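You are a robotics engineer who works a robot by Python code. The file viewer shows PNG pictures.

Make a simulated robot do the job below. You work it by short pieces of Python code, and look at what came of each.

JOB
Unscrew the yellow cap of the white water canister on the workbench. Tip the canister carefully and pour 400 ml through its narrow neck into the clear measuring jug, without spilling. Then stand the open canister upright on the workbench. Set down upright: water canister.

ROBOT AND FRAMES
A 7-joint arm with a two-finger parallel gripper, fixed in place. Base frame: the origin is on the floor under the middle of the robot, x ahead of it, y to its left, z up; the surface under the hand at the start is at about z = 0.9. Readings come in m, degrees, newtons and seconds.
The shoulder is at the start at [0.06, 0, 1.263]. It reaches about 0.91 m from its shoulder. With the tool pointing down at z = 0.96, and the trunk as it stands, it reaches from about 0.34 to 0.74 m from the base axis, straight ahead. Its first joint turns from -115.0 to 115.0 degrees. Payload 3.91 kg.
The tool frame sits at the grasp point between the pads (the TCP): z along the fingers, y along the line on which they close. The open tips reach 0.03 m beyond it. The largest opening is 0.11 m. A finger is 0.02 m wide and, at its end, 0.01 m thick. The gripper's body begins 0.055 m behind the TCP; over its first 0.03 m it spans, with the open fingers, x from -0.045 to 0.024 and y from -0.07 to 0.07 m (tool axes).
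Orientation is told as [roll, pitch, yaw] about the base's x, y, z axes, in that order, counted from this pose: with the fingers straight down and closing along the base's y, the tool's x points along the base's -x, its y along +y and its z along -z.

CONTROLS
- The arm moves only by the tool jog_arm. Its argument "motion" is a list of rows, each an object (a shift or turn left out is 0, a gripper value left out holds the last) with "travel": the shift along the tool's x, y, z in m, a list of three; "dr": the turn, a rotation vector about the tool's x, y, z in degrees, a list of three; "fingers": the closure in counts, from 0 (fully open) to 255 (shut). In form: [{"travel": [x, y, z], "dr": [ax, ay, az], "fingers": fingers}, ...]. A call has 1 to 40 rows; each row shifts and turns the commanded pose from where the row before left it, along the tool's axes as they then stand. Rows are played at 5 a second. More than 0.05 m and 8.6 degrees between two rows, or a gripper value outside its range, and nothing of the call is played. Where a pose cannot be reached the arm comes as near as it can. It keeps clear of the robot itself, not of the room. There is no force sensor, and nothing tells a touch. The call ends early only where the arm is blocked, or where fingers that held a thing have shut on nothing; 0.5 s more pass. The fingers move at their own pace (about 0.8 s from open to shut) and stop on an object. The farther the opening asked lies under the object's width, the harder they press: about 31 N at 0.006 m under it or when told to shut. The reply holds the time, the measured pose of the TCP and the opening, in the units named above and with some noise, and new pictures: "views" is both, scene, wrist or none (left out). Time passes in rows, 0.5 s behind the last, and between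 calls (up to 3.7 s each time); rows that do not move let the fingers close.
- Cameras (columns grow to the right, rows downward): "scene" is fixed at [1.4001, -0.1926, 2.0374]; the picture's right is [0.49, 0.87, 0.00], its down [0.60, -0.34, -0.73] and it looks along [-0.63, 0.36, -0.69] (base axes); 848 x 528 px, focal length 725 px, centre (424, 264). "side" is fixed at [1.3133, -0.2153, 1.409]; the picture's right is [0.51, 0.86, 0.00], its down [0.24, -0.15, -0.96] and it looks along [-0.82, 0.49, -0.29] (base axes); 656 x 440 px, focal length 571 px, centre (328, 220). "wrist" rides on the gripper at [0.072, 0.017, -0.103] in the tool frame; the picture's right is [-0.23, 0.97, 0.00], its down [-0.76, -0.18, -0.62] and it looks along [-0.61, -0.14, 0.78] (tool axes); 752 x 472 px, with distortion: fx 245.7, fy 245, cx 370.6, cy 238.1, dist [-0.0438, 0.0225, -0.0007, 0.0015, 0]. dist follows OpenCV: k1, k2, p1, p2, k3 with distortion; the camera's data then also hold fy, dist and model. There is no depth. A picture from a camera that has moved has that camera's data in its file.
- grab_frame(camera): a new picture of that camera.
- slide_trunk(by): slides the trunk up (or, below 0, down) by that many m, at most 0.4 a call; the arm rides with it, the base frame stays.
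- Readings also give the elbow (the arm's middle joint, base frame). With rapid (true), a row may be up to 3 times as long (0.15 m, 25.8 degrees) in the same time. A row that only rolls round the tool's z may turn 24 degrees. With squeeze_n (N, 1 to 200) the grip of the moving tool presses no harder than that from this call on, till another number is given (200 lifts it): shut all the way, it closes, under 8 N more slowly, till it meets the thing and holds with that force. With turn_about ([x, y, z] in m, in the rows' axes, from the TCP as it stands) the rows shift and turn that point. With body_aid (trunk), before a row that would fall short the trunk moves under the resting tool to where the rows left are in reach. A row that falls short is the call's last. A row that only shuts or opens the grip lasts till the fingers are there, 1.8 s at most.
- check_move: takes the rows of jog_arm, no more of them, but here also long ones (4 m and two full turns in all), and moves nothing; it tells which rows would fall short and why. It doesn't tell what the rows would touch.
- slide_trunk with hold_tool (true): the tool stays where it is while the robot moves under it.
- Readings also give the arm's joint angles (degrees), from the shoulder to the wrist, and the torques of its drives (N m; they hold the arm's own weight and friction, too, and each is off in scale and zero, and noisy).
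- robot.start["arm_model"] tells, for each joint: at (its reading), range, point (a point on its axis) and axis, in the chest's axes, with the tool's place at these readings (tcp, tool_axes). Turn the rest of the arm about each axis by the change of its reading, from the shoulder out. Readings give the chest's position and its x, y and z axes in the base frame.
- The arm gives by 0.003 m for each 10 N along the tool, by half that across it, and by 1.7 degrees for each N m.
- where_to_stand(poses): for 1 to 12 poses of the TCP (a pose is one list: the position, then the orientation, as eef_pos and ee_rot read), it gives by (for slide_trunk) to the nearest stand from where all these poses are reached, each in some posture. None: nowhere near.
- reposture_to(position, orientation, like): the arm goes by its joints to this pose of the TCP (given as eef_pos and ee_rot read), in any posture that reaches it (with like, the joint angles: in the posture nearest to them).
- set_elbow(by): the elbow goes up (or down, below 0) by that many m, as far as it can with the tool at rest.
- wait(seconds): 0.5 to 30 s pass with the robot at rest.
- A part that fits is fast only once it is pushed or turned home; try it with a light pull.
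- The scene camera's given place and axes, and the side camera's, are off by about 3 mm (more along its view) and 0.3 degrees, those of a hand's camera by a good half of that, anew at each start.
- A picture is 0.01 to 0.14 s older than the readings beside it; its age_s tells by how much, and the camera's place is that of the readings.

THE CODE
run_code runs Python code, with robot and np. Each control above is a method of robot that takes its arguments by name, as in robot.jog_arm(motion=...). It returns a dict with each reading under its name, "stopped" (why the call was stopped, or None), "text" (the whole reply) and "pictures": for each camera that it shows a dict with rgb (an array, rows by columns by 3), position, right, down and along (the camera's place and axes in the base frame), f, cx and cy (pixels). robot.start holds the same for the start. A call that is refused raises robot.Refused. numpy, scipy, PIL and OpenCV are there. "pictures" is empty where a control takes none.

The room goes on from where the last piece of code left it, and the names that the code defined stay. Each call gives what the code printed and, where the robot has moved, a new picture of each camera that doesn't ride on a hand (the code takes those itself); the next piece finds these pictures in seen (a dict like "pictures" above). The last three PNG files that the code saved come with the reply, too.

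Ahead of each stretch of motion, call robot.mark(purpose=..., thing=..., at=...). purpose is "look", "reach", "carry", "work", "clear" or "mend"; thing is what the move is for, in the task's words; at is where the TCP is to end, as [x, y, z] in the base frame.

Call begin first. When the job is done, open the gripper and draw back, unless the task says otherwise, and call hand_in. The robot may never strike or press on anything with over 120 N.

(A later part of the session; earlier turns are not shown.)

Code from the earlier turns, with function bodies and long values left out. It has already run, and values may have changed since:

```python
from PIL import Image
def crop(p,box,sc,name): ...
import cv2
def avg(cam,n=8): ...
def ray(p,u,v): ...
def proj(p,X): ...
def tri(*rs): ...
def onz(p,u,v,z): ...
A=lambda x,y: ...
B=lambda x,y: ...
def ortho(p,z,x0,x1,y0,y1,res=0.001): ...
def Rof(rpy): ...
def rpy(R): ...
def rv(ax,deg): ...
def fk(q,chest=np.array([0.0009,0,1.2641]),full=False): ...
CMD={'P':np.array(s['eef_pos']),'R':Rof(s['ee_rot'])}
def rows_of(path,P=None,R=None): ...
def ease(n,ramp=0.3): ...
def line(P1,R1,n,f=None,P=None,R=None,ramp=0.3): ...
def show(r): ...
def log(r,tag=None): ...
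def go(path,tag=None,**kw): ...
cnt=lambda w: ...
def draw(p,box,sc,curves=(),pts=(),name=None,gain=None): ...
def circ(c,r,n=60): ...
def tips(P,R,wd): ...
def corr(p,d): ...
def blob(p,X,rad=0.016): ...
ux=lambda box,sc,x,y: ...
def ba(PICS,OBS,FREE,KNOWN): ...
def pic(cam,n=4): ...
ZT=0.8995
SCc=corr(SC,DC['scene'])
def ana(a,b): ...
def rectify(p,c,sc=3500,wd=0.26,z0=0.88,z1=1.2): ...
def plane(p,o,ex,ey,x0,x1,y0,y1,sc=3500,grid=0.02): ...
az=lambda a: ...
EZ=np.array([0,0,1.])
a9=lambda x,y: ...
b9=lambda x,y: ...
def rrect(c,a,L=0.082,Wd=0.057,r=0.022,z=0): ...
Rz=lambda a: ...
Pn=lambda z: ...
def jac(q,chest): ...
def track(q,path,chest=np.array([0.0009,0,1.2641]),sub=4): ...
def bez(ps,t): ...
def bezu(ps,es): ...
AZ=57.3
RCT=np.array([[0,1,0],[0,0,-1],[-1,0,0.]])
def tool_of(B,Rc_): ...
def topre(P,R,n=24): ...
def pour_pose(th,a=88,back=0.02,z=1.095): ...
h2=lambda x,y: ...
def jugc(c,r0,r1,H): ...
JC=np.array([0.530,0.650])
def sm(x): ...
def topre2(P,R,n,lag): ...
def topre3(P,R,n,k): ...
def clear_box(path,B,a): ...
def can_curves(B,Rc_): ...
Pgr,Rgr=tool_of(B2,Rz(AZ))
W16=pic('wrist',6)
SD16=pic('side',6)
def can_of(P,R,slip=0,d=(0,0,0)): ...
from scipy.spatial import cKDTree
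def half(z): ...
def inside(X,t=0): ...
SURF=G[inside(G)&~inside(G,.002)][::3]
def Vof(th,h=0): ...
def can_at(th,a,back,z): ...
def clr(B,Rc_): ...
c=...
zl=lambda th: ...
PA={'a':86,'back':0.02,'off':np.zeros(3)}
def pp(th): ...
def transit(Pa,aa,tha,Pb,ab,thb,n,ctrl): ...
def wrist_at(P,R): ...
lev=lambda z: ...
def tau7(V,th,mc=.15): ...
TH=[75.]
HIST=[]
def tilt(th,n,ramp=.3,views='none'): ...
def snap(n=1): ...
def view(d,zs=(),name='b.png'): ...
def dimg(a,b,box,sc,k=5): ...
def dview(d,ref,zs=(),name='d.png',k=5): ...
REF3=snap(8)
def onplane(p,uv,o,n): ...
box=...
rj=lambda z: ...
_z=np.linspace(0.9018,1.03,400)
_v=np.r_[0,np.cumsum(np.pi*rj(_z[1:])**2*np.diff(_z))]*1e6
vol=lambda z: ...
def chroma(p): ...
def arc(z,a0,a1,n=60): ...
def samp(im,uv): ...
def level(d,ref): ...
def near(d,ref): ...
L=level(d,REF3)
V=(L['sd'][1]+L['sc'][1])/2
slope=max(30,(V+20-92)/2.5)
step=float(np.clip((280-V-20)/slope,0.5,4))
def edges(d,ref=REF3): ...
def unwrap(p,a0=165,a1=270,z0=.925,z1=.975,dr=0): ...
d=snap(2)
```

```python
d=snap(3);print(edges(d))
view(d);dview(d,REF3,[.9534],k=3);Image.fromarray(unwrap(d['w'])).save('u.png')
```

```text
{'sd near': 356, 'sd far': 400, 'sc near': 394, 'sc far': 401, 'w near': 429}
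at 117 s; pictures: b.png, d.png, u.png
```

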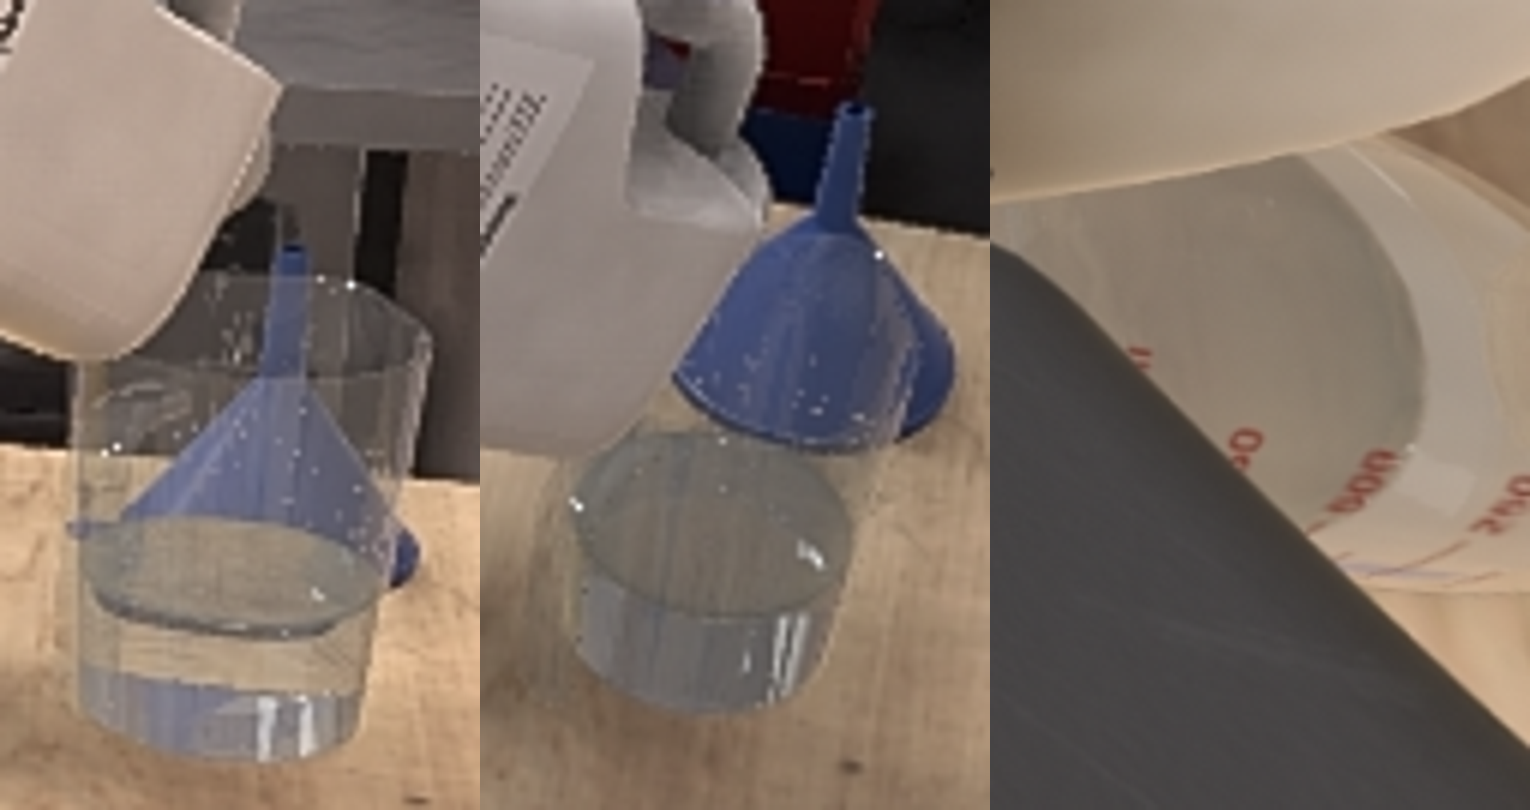

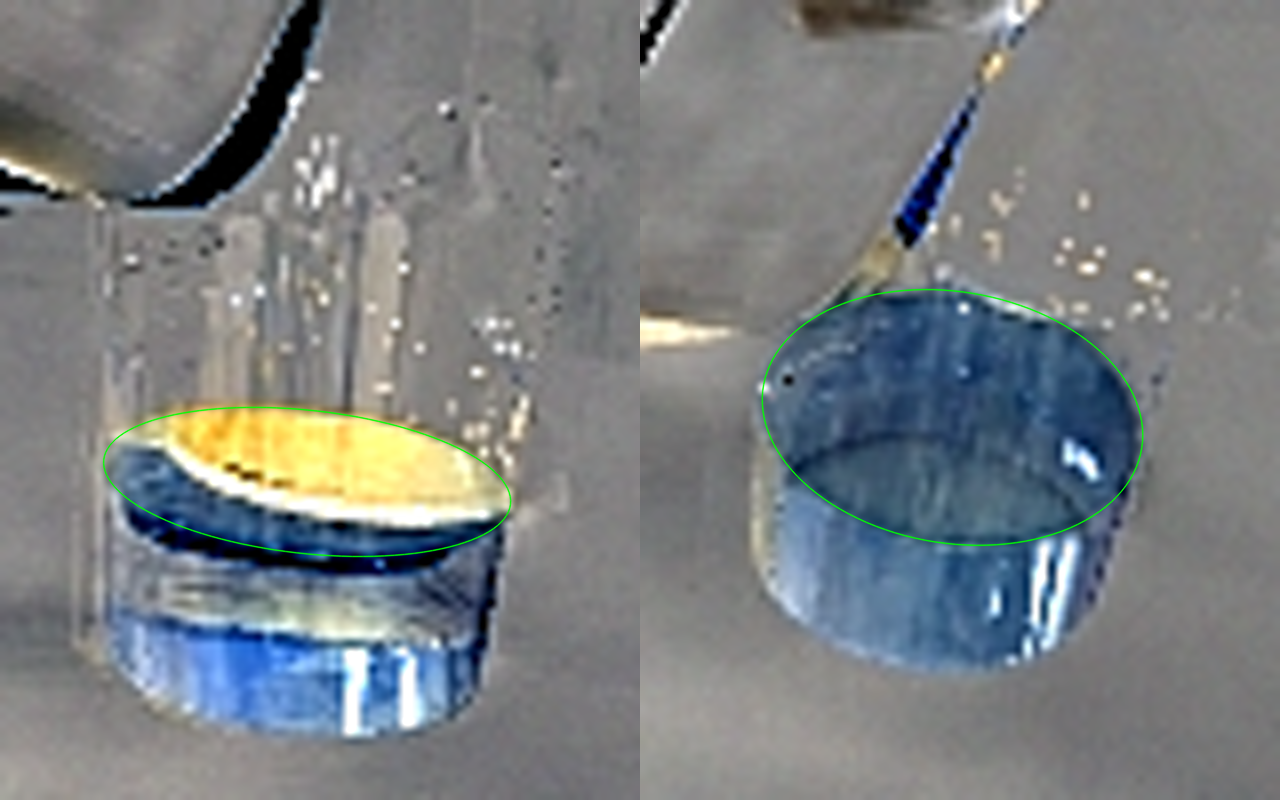

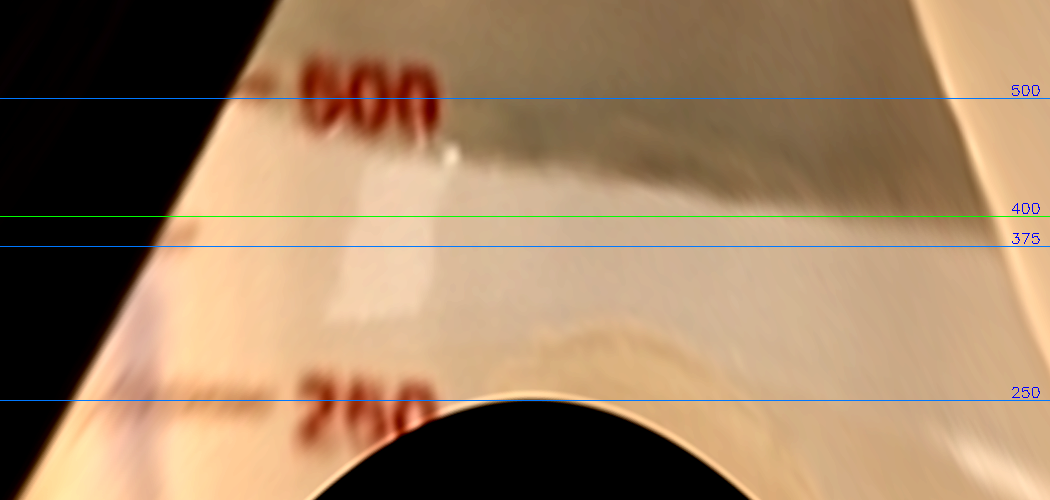

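```python
path=[];cl=[]
for e in ease(22,.3):
    th=119+(75-119)*e;PA['back']=float(np.interp(th,[105,119],[.02,.03]));path.append(pp(th));cl.append(clr(*can_of(*path[-1]))[0])
print(min(cl));assert min(cl)>.012
TH[0]=75
robot.mark(purpose='work',thing='water canister',at=[float(x) for x in path[-1][0]])
r=go(path,'back 75')
d=snap(3);print(edges(d))
view(d);dview(d,REF3,[.9534],k=3)
Image.fromarray(ana(draw(W16,(200,0,752,472),2),draw(d['w'],(200,0,752,472),2))).save('w.png')
```

```text
0.015174397431142588
t 122.4 stopped None pos [0.5109, 0.525, 1.2003] rot [-89.8, -14.9, 86.1] w 0.0242
  err [-0.0004 -0.0025  0.0017] [-0.09  0.2   0.15] q [-84.0, 67.3, -34.3, 77.3, -83.4, 55.2, 67.9] tau [0.77, -19.27, -4.74, -8.44, -1.4, 2.46, -0.39] chest z 1.2642 elbow [0.12, 0.3661, 1.3847]
{'sd near': 359, 'sd far': 406, 'sc near': 385, 'sc far': 498, 'w near': 407}
at 122 s; pictures: scene, side, b.png, d.png, w.png
```

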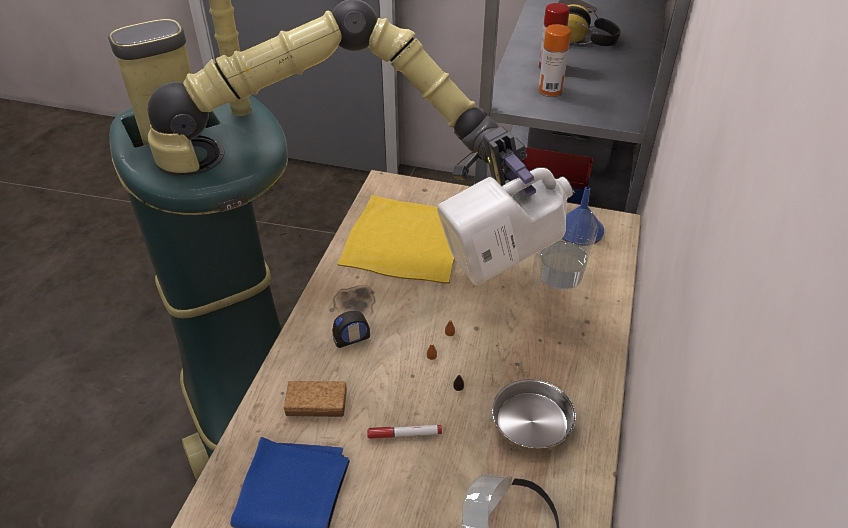

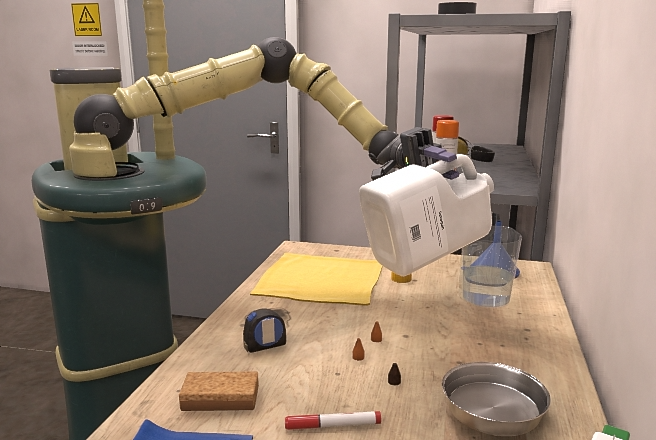

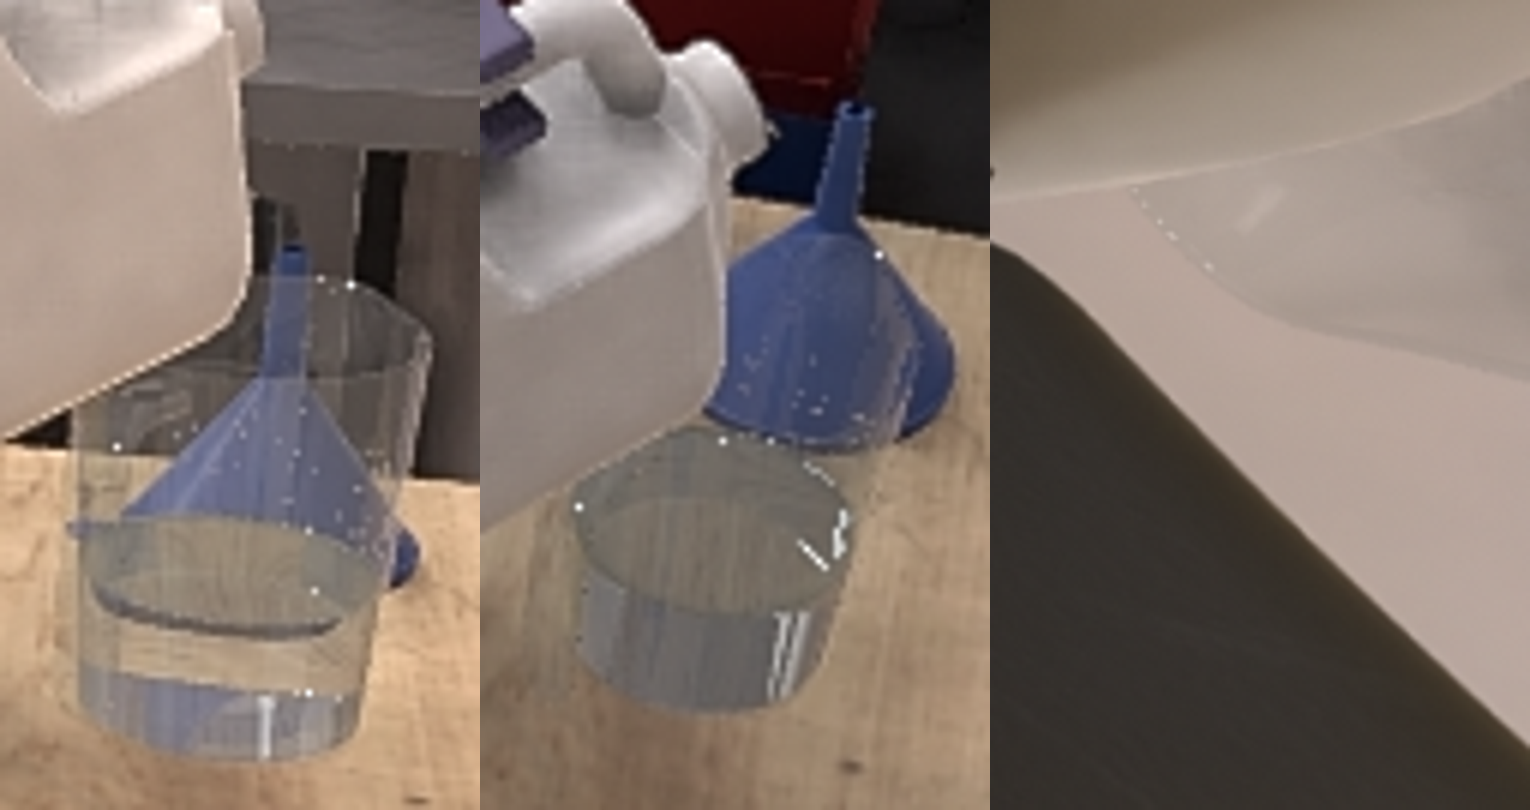

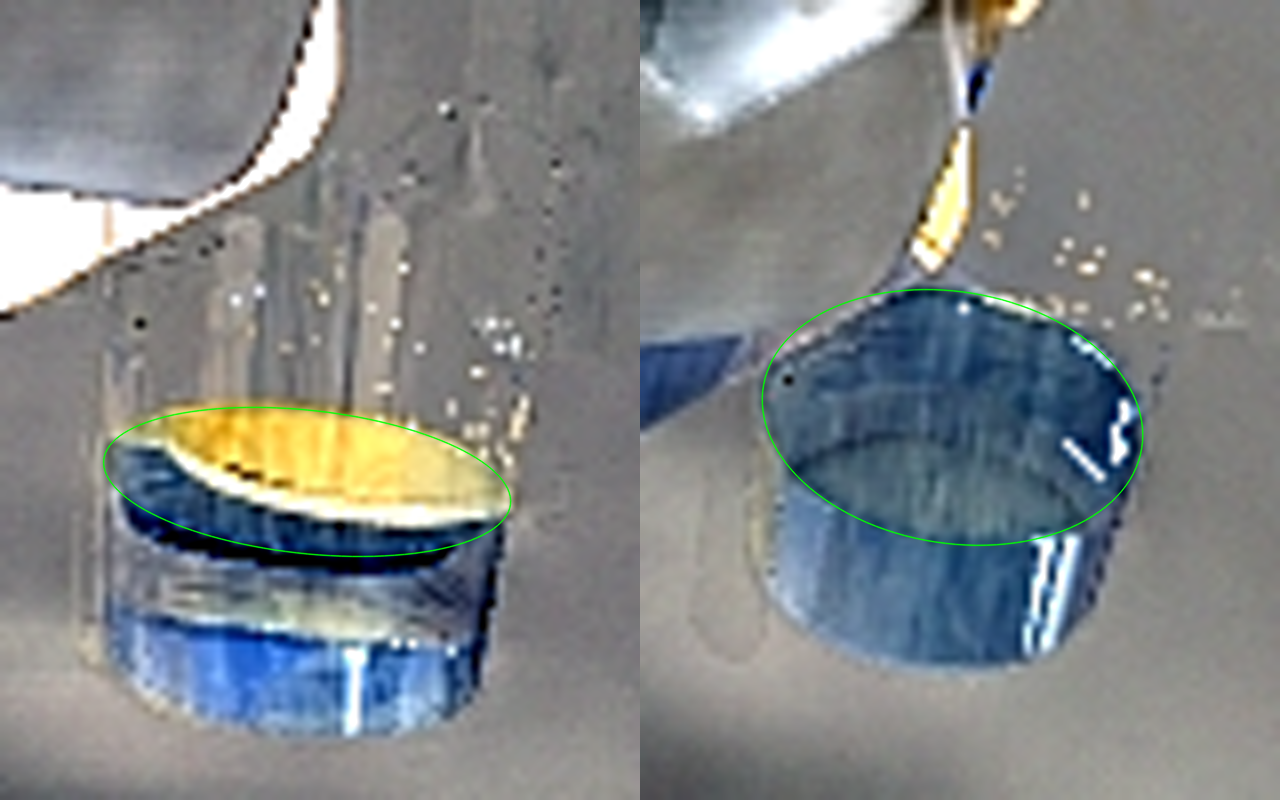

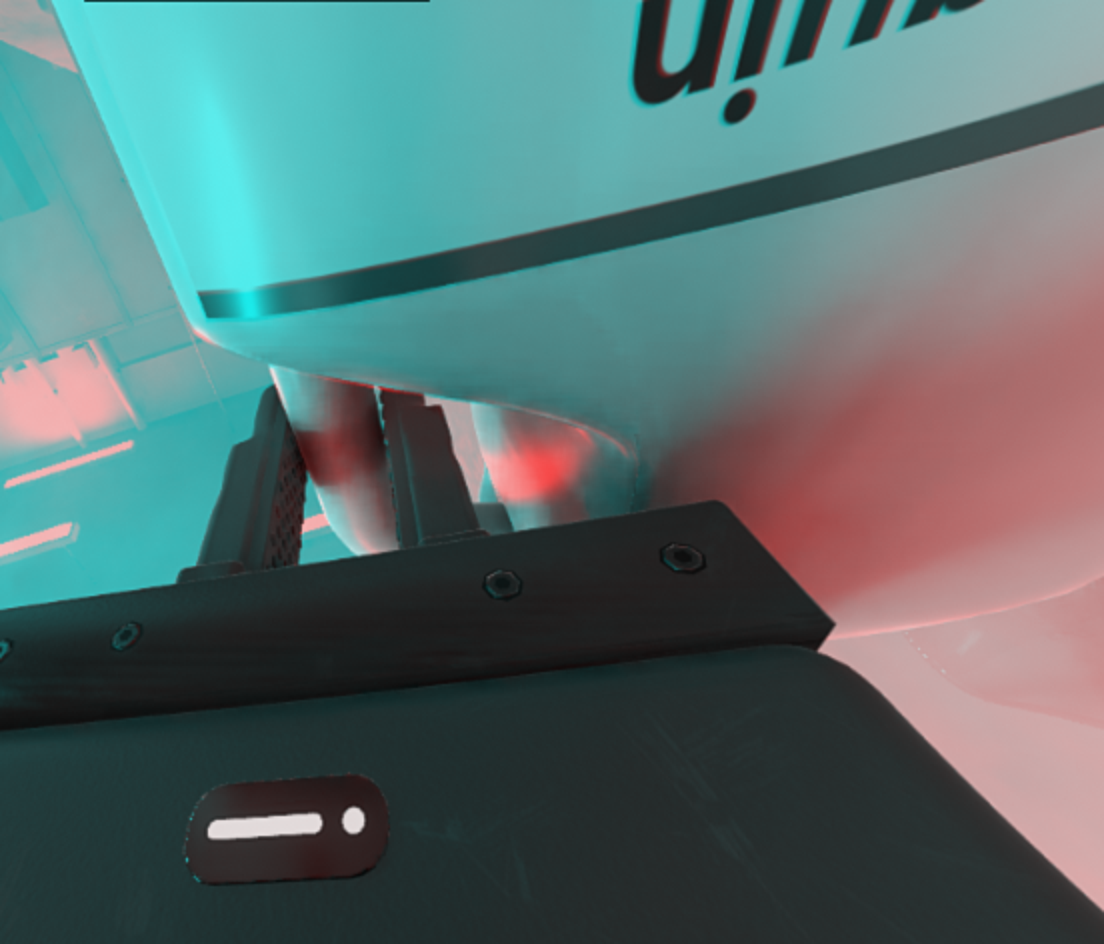

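```python
Pend=Pgr+[0,0,-0.0008]
n=38;es=ease(n,.38)
ps=bezu([CMD['P'],(CMD['P']+Pgr)/2+[0,0,.085],Pgr+[0,0,.11],Pgr+[0,0,.085],Pend],es)
path=[]
for p_,e in zip(ps,es):
    u_=min(1,e/.86);u_=u_ if u_<.7 else .7+(u_-.7)-(u_-.7)**2/.6;u_/=.85
    path.append((p_,Rz(86+(AZ-86)*u_)@rv([0,1,0],75*(1-u_)+1e-9)@RCT))
OBJ=cKDTree(np.vstack([box((.546,.569),(.332,.355),(ZT,.941)),box((.584,.607),(.269,.292),(ZT,.941)),box((.458,.5),(.122,.203),(ZT,.975),12)]))
tab=np.array([(*clr(*can_of(*x)),OBJ.query(SURF@can_of(*x)[1].T+can_of(*x)[0])[0].min()) for x in path]);print(tab.round(3).T)
c=robot.check_move(motion=rows_of(path));print(c['text'])
assert tab[:,0].min()>.012 and tab[:,2].min()>.012 and 'every' in c['text']
robot.mark(purpose='carry',thing='water canister',at=[float(x) for x in Pend])
r=go(path,'set down')
W20=pic('wrist',2);SD20=pic('side',6);SC20=pic('scene',6)
Image.fromarray(ana(draw(SD16,(240,150,400,360),4),draw(SD20,(240,150,400,360),4))).save('b.png')
```

```text
Traceback (most recent call last):
  File "code51", line 9, in <module>
    OBJ=cKDTree(np.vstack([box((.546,.569),(.332,.355),(ZT,.941)),box((.584,.607),(.269,.292),(ZT,.941)),box((.458,.5),(.122,.203),(ZT,.975),12)]))
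                           ~~~^^^^^^^^^^^^^^^^^^^^^^^^^^^^^^^^^^^
TypeError: 'tuple' object is not callable
at 122 s; pictures: none, as the robot has not moved
```

```python
def boxp(x,y,z,n=5): return np.array(np.meshgrid(np.linspace(*x,n),np.linspace(*y,n),np.linspace(*z,n))).reshape(3,-1).T
OBJ=cKDTree(np.vstack([boxp((.546,.569),(.332,.355),(ZT,.941)),boxp((.584,.607),(.269,.292),(ZT,.941)),boxp((.458,.5),(.122,.203),(ZT,.975),12)]))
tab=np.array([(*clr(*can_of(*x)),OBJ.query(SURF@can_of(*x)[1].T+can_of(*x)[0])[0].min()) for x in path]);print(tab.round(3).T)
c=robot.check_move(motion=rows_of(path));print(c['text'])
assert tab[:,0].min()>.012 and tab[:,2].min()>.012 and 'every' in c['text']
robot.mark(purpose='carry',thing='water canister',at=[float(x) for x in Pend])
r=go(path,'set down')
W20=pic('wrist',2);SD20=pic('side',6);SC20=pic('scene',6)
Image.fromarray(ana(draw(SD16,(240,150,400,360),4),draw(SD20,(240,150,400,360),4))).save('b.png')
```

```text
[[0.016 0.017 0.018 0.02  0.022 0.024 0.028 0.032 0.037 0.042 0.049 0.057
  0.065 0.075 0.086 0.097 0.108 0.119 0.129 0.138 0.146 0.153 0.16  0.167
  0.174 0.18  0.186 0.189 0.191 0.192 0.193 0.193 0.193 0.193 0.193 0.193
  0.193 0.193]
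 [1.013 1.012 1.011 1.01  1.008 1.006 1.003 1.    0.997 0.994 0.992 0.989
  0.987 0.985 0.983 0.981 0.981 0.981 0.982 0.984 0.986 0.988 0.988 0.987
  0.982 0.975 0.965 0.955 0.944 0.934 0.926 0.919 0.912 0.907 0.903 0.9
  0.899 0.898]
 [0.091 0.09  0.089 0.087 0.086 0.083 0.081 0.078 0.076 0.074 0.072 0.07
  0.069 0.068 0.067 0.067 0.066 0.065 0.065 0.064 0.063 0.062 0.06  0.049
  0.039 0.029 0.021 0.019 0.017 0.017 0.016 0.016 0.016 0.016 0.016 0.016
  0.016 0.016]]
every row is in reach
t 130.3 stopped None pos [0.3916, 0.2427, 1.0712] rot [87.0, -89.6, -119.8] w 0.0242
  err [ 0.0001 -0.003   0.0025] [ 0.35 -0.2  -0.1 ] q [-95.4, 75.6, -35.4, 117.3, -62.2, 55.4, 172.7] tau [1.08, -13.57, -3.61, -1.13, -0.32, 1.45, 0.17] chest z 1.263 elbow [0.0475, 0.3861, 1.3286]
at 130 s; pictures: scene, side, b.png
```

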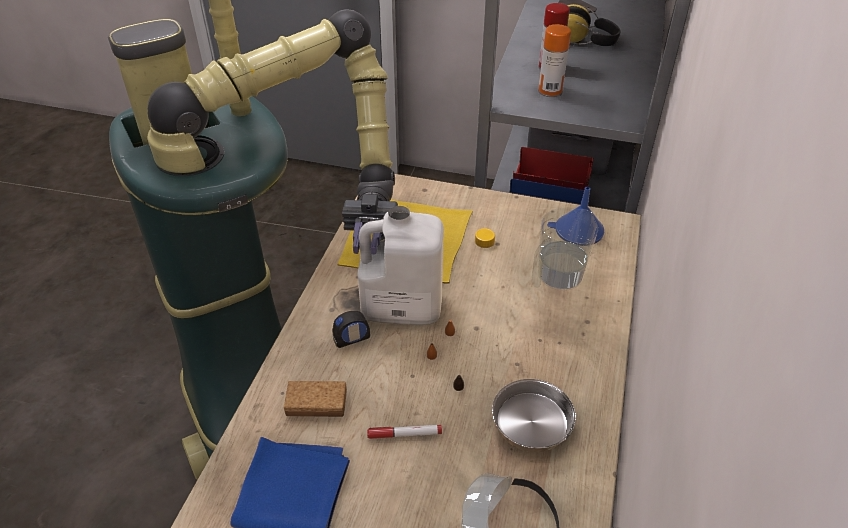

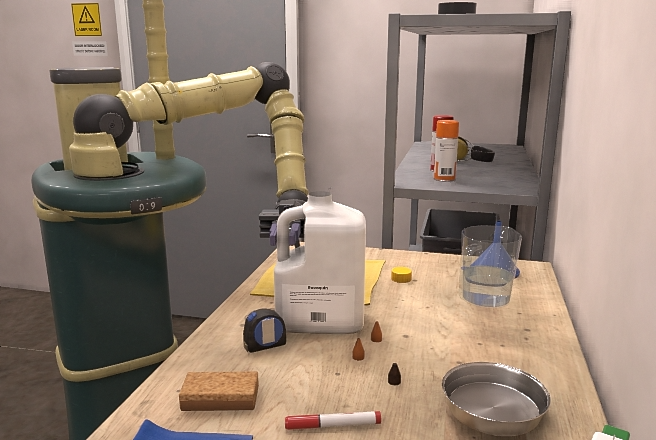

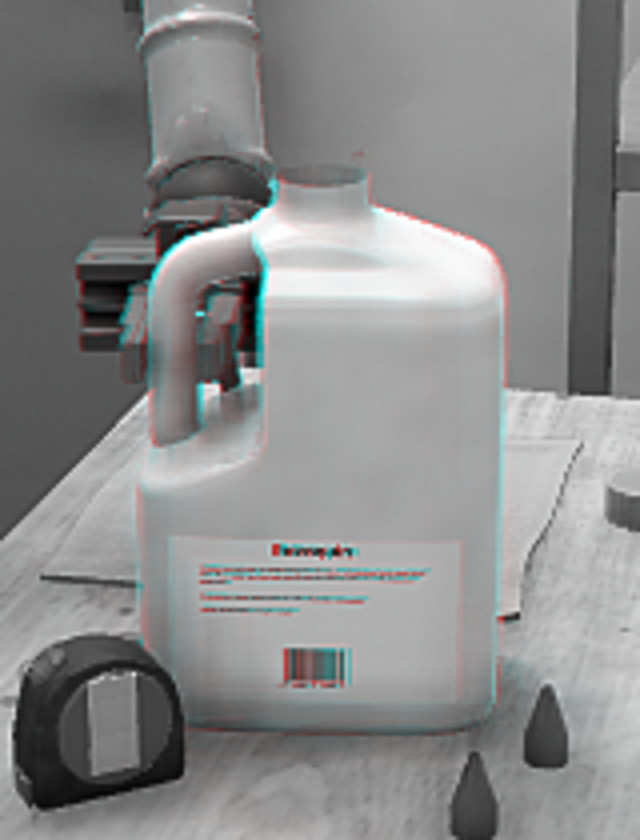

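```python
Pc=CMD['P'];Pout=Pc-Rgr[:,2]*0.16+[0,0,.04]
robot.mark(purpose='clear',thing='water canister',at=[float(x) for x in Pout])
out=[(Pc,Rgr,cnt(0.039)),(Pc,Rgr,None),(Pc,Rgr,None)]+[(Pc-Rgr[:,2]*0.16*e+EZ*.04*max(0,(e-.55)/.45)**2,Rgr,None) for e in ease(12,.35)]
c=robot.check_move(motion=rows_of(out));print(c['text']);assert 'every' in c['text']
r=go(out,'clear')
d=snap(8);print(edges(d))
dview(d,REF3,[.9534],k=3)
Image.fromarray(ana(draw(SCc,(200,150,660,528),3),draw(d['sc'],(200,150,660,528),3))).save('b.png')
draw(d['sc'],(420,190,640,360),6,name='a.png');
```

```text
every row is in reach
t 134.5 stopped None pos [0.257, 0.3302, 1.1086] rot [62.1, -90.0, -94.5] w 0.0387
  err [ 0.0001 -0.002  -0.0001] [0.  0.  0.3] q [-105.0, 65.4, -23.5, 110.2, -49.6, 77.3, 161.7] tau [1.04, -14.07, -2.23, -2.64, -0.37, 1.47, 0.03] chest z 1.2627 elbow [-0.0203, 0.357, 1.3941]
{'sd near': 359, 'sd far': 408, 'sc near': 363, 'sc far': 411, 'w near': 475}
at 135 s; pictures: scene, side, d.png, b.png, a.png
```

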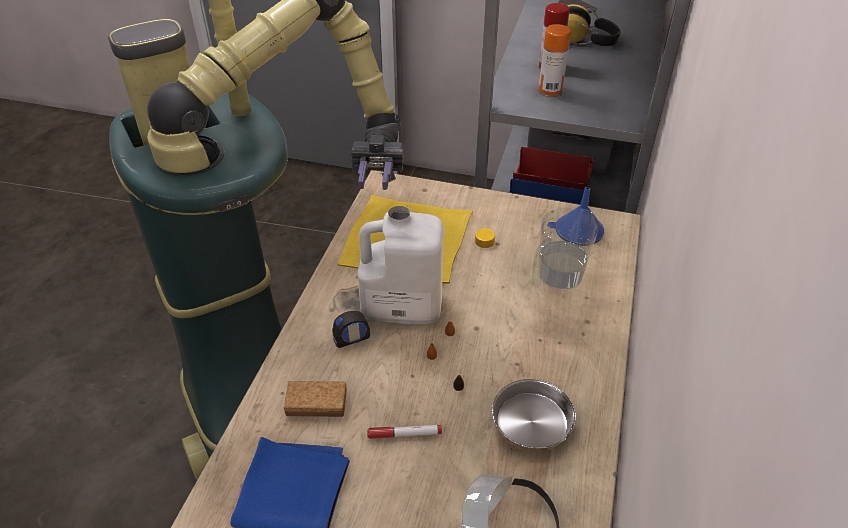

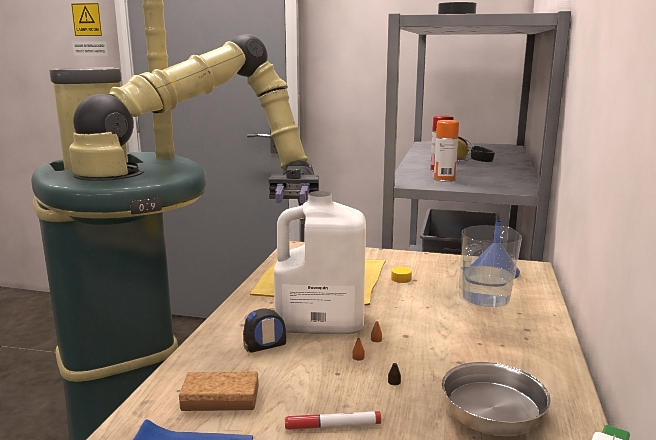

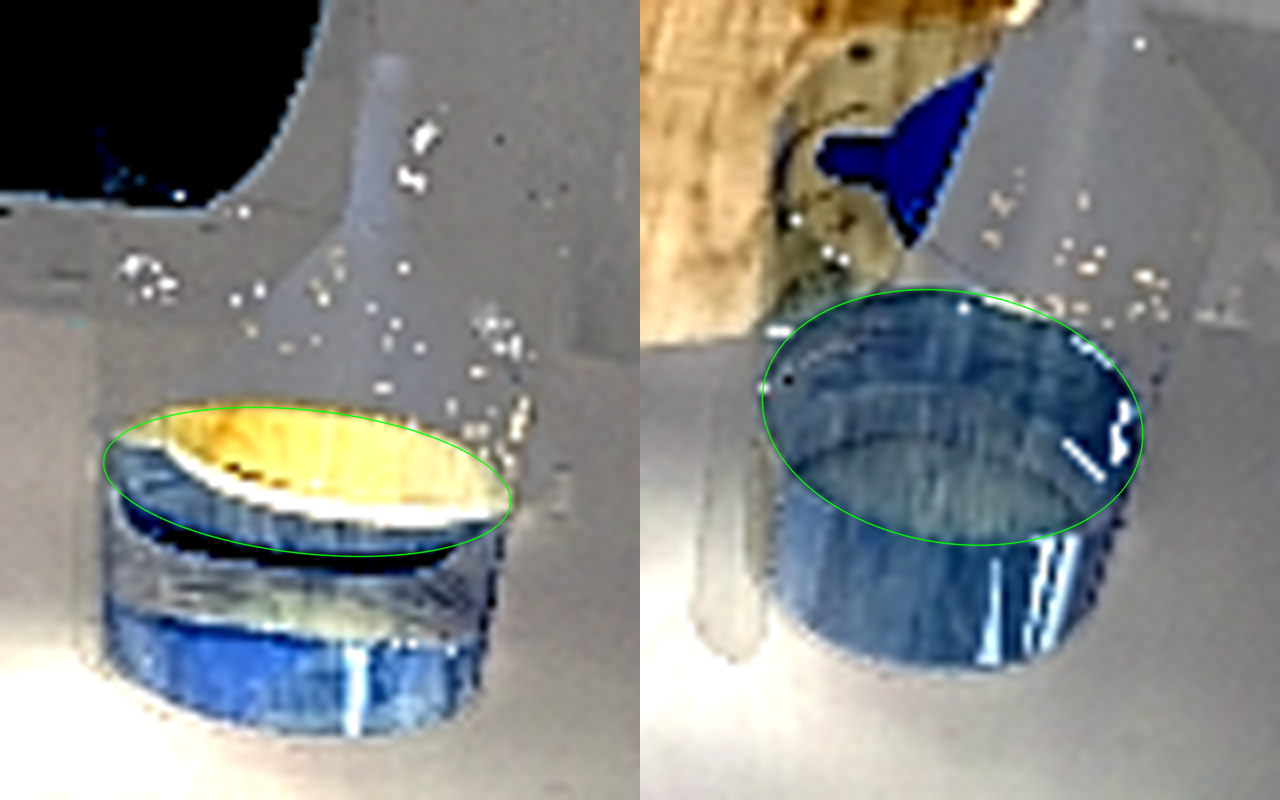

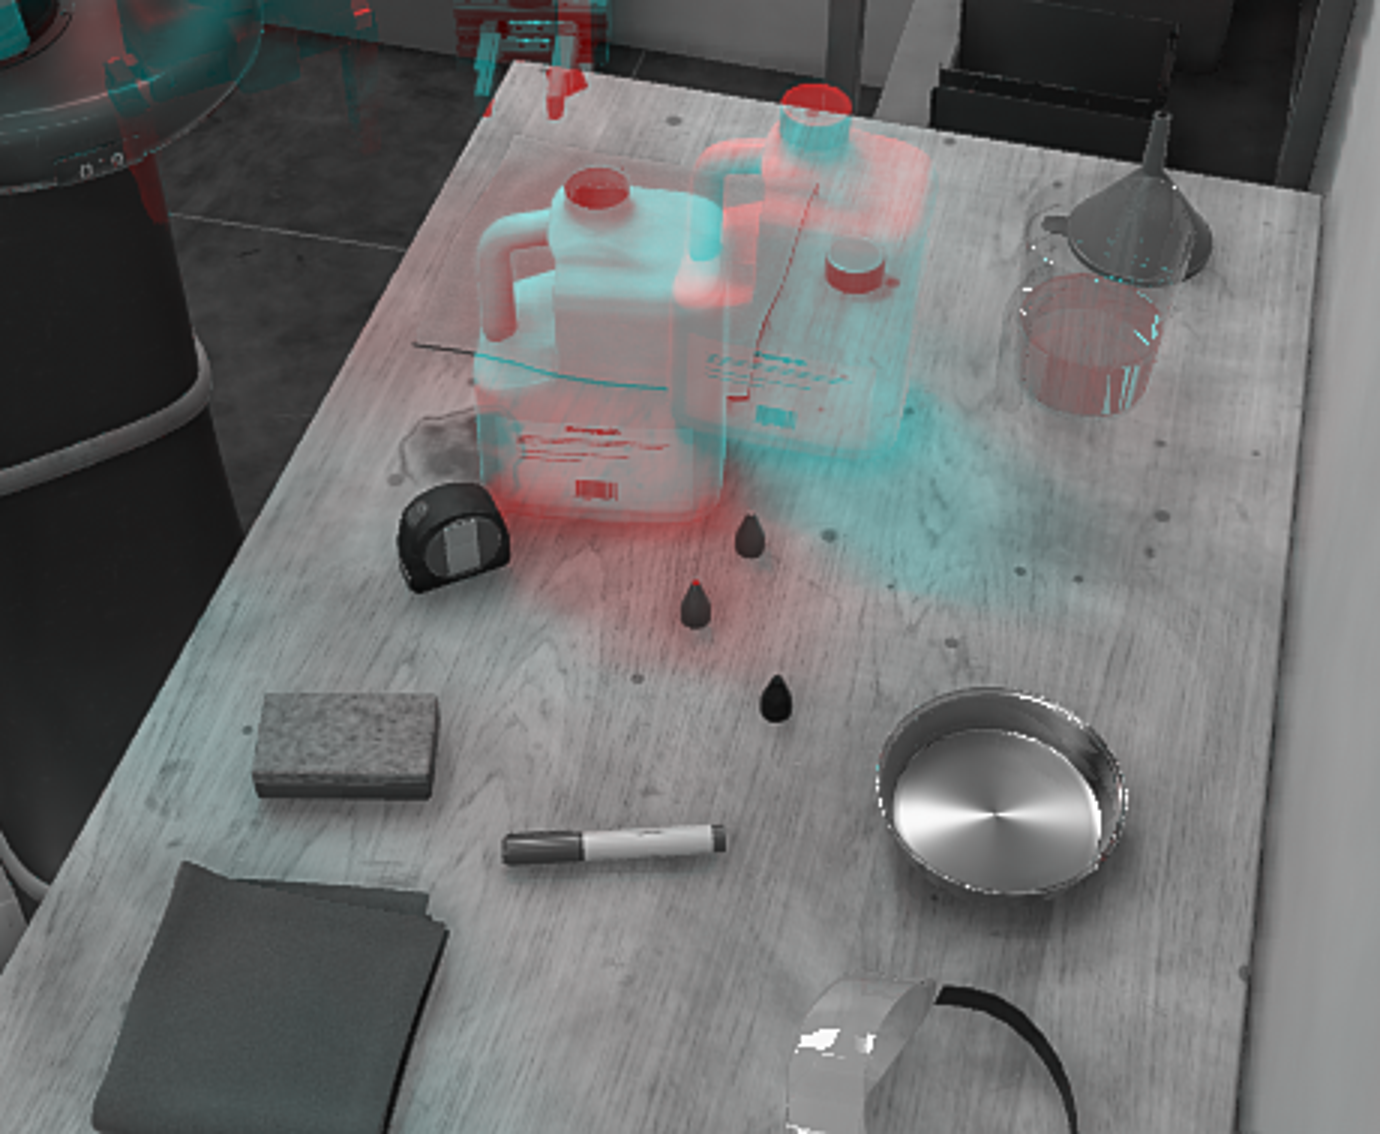

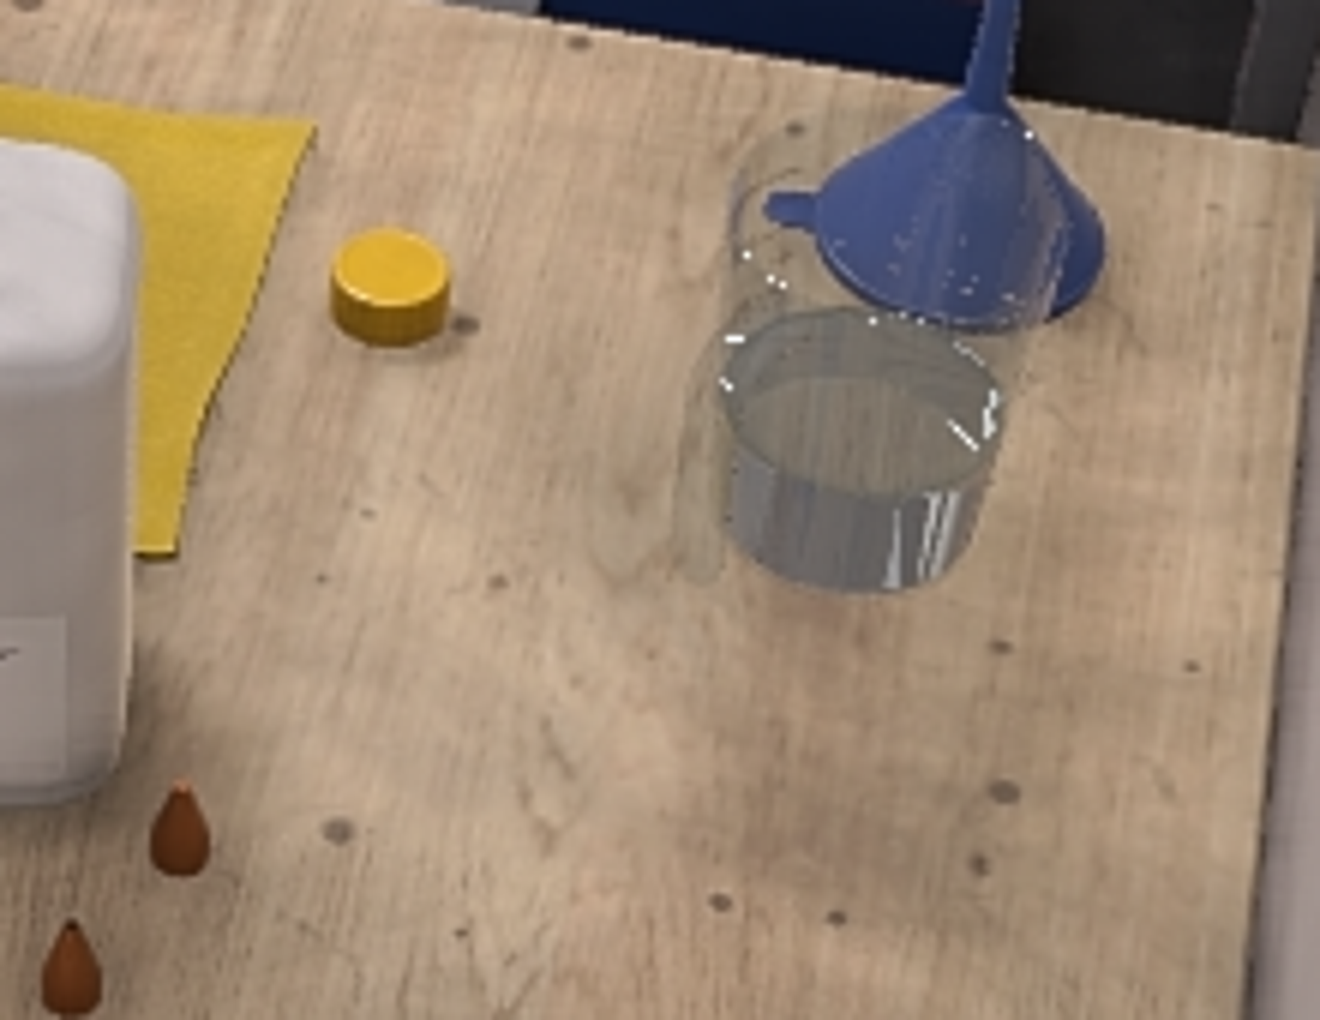

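Request:
hand_in()

```text
Handed in.
```

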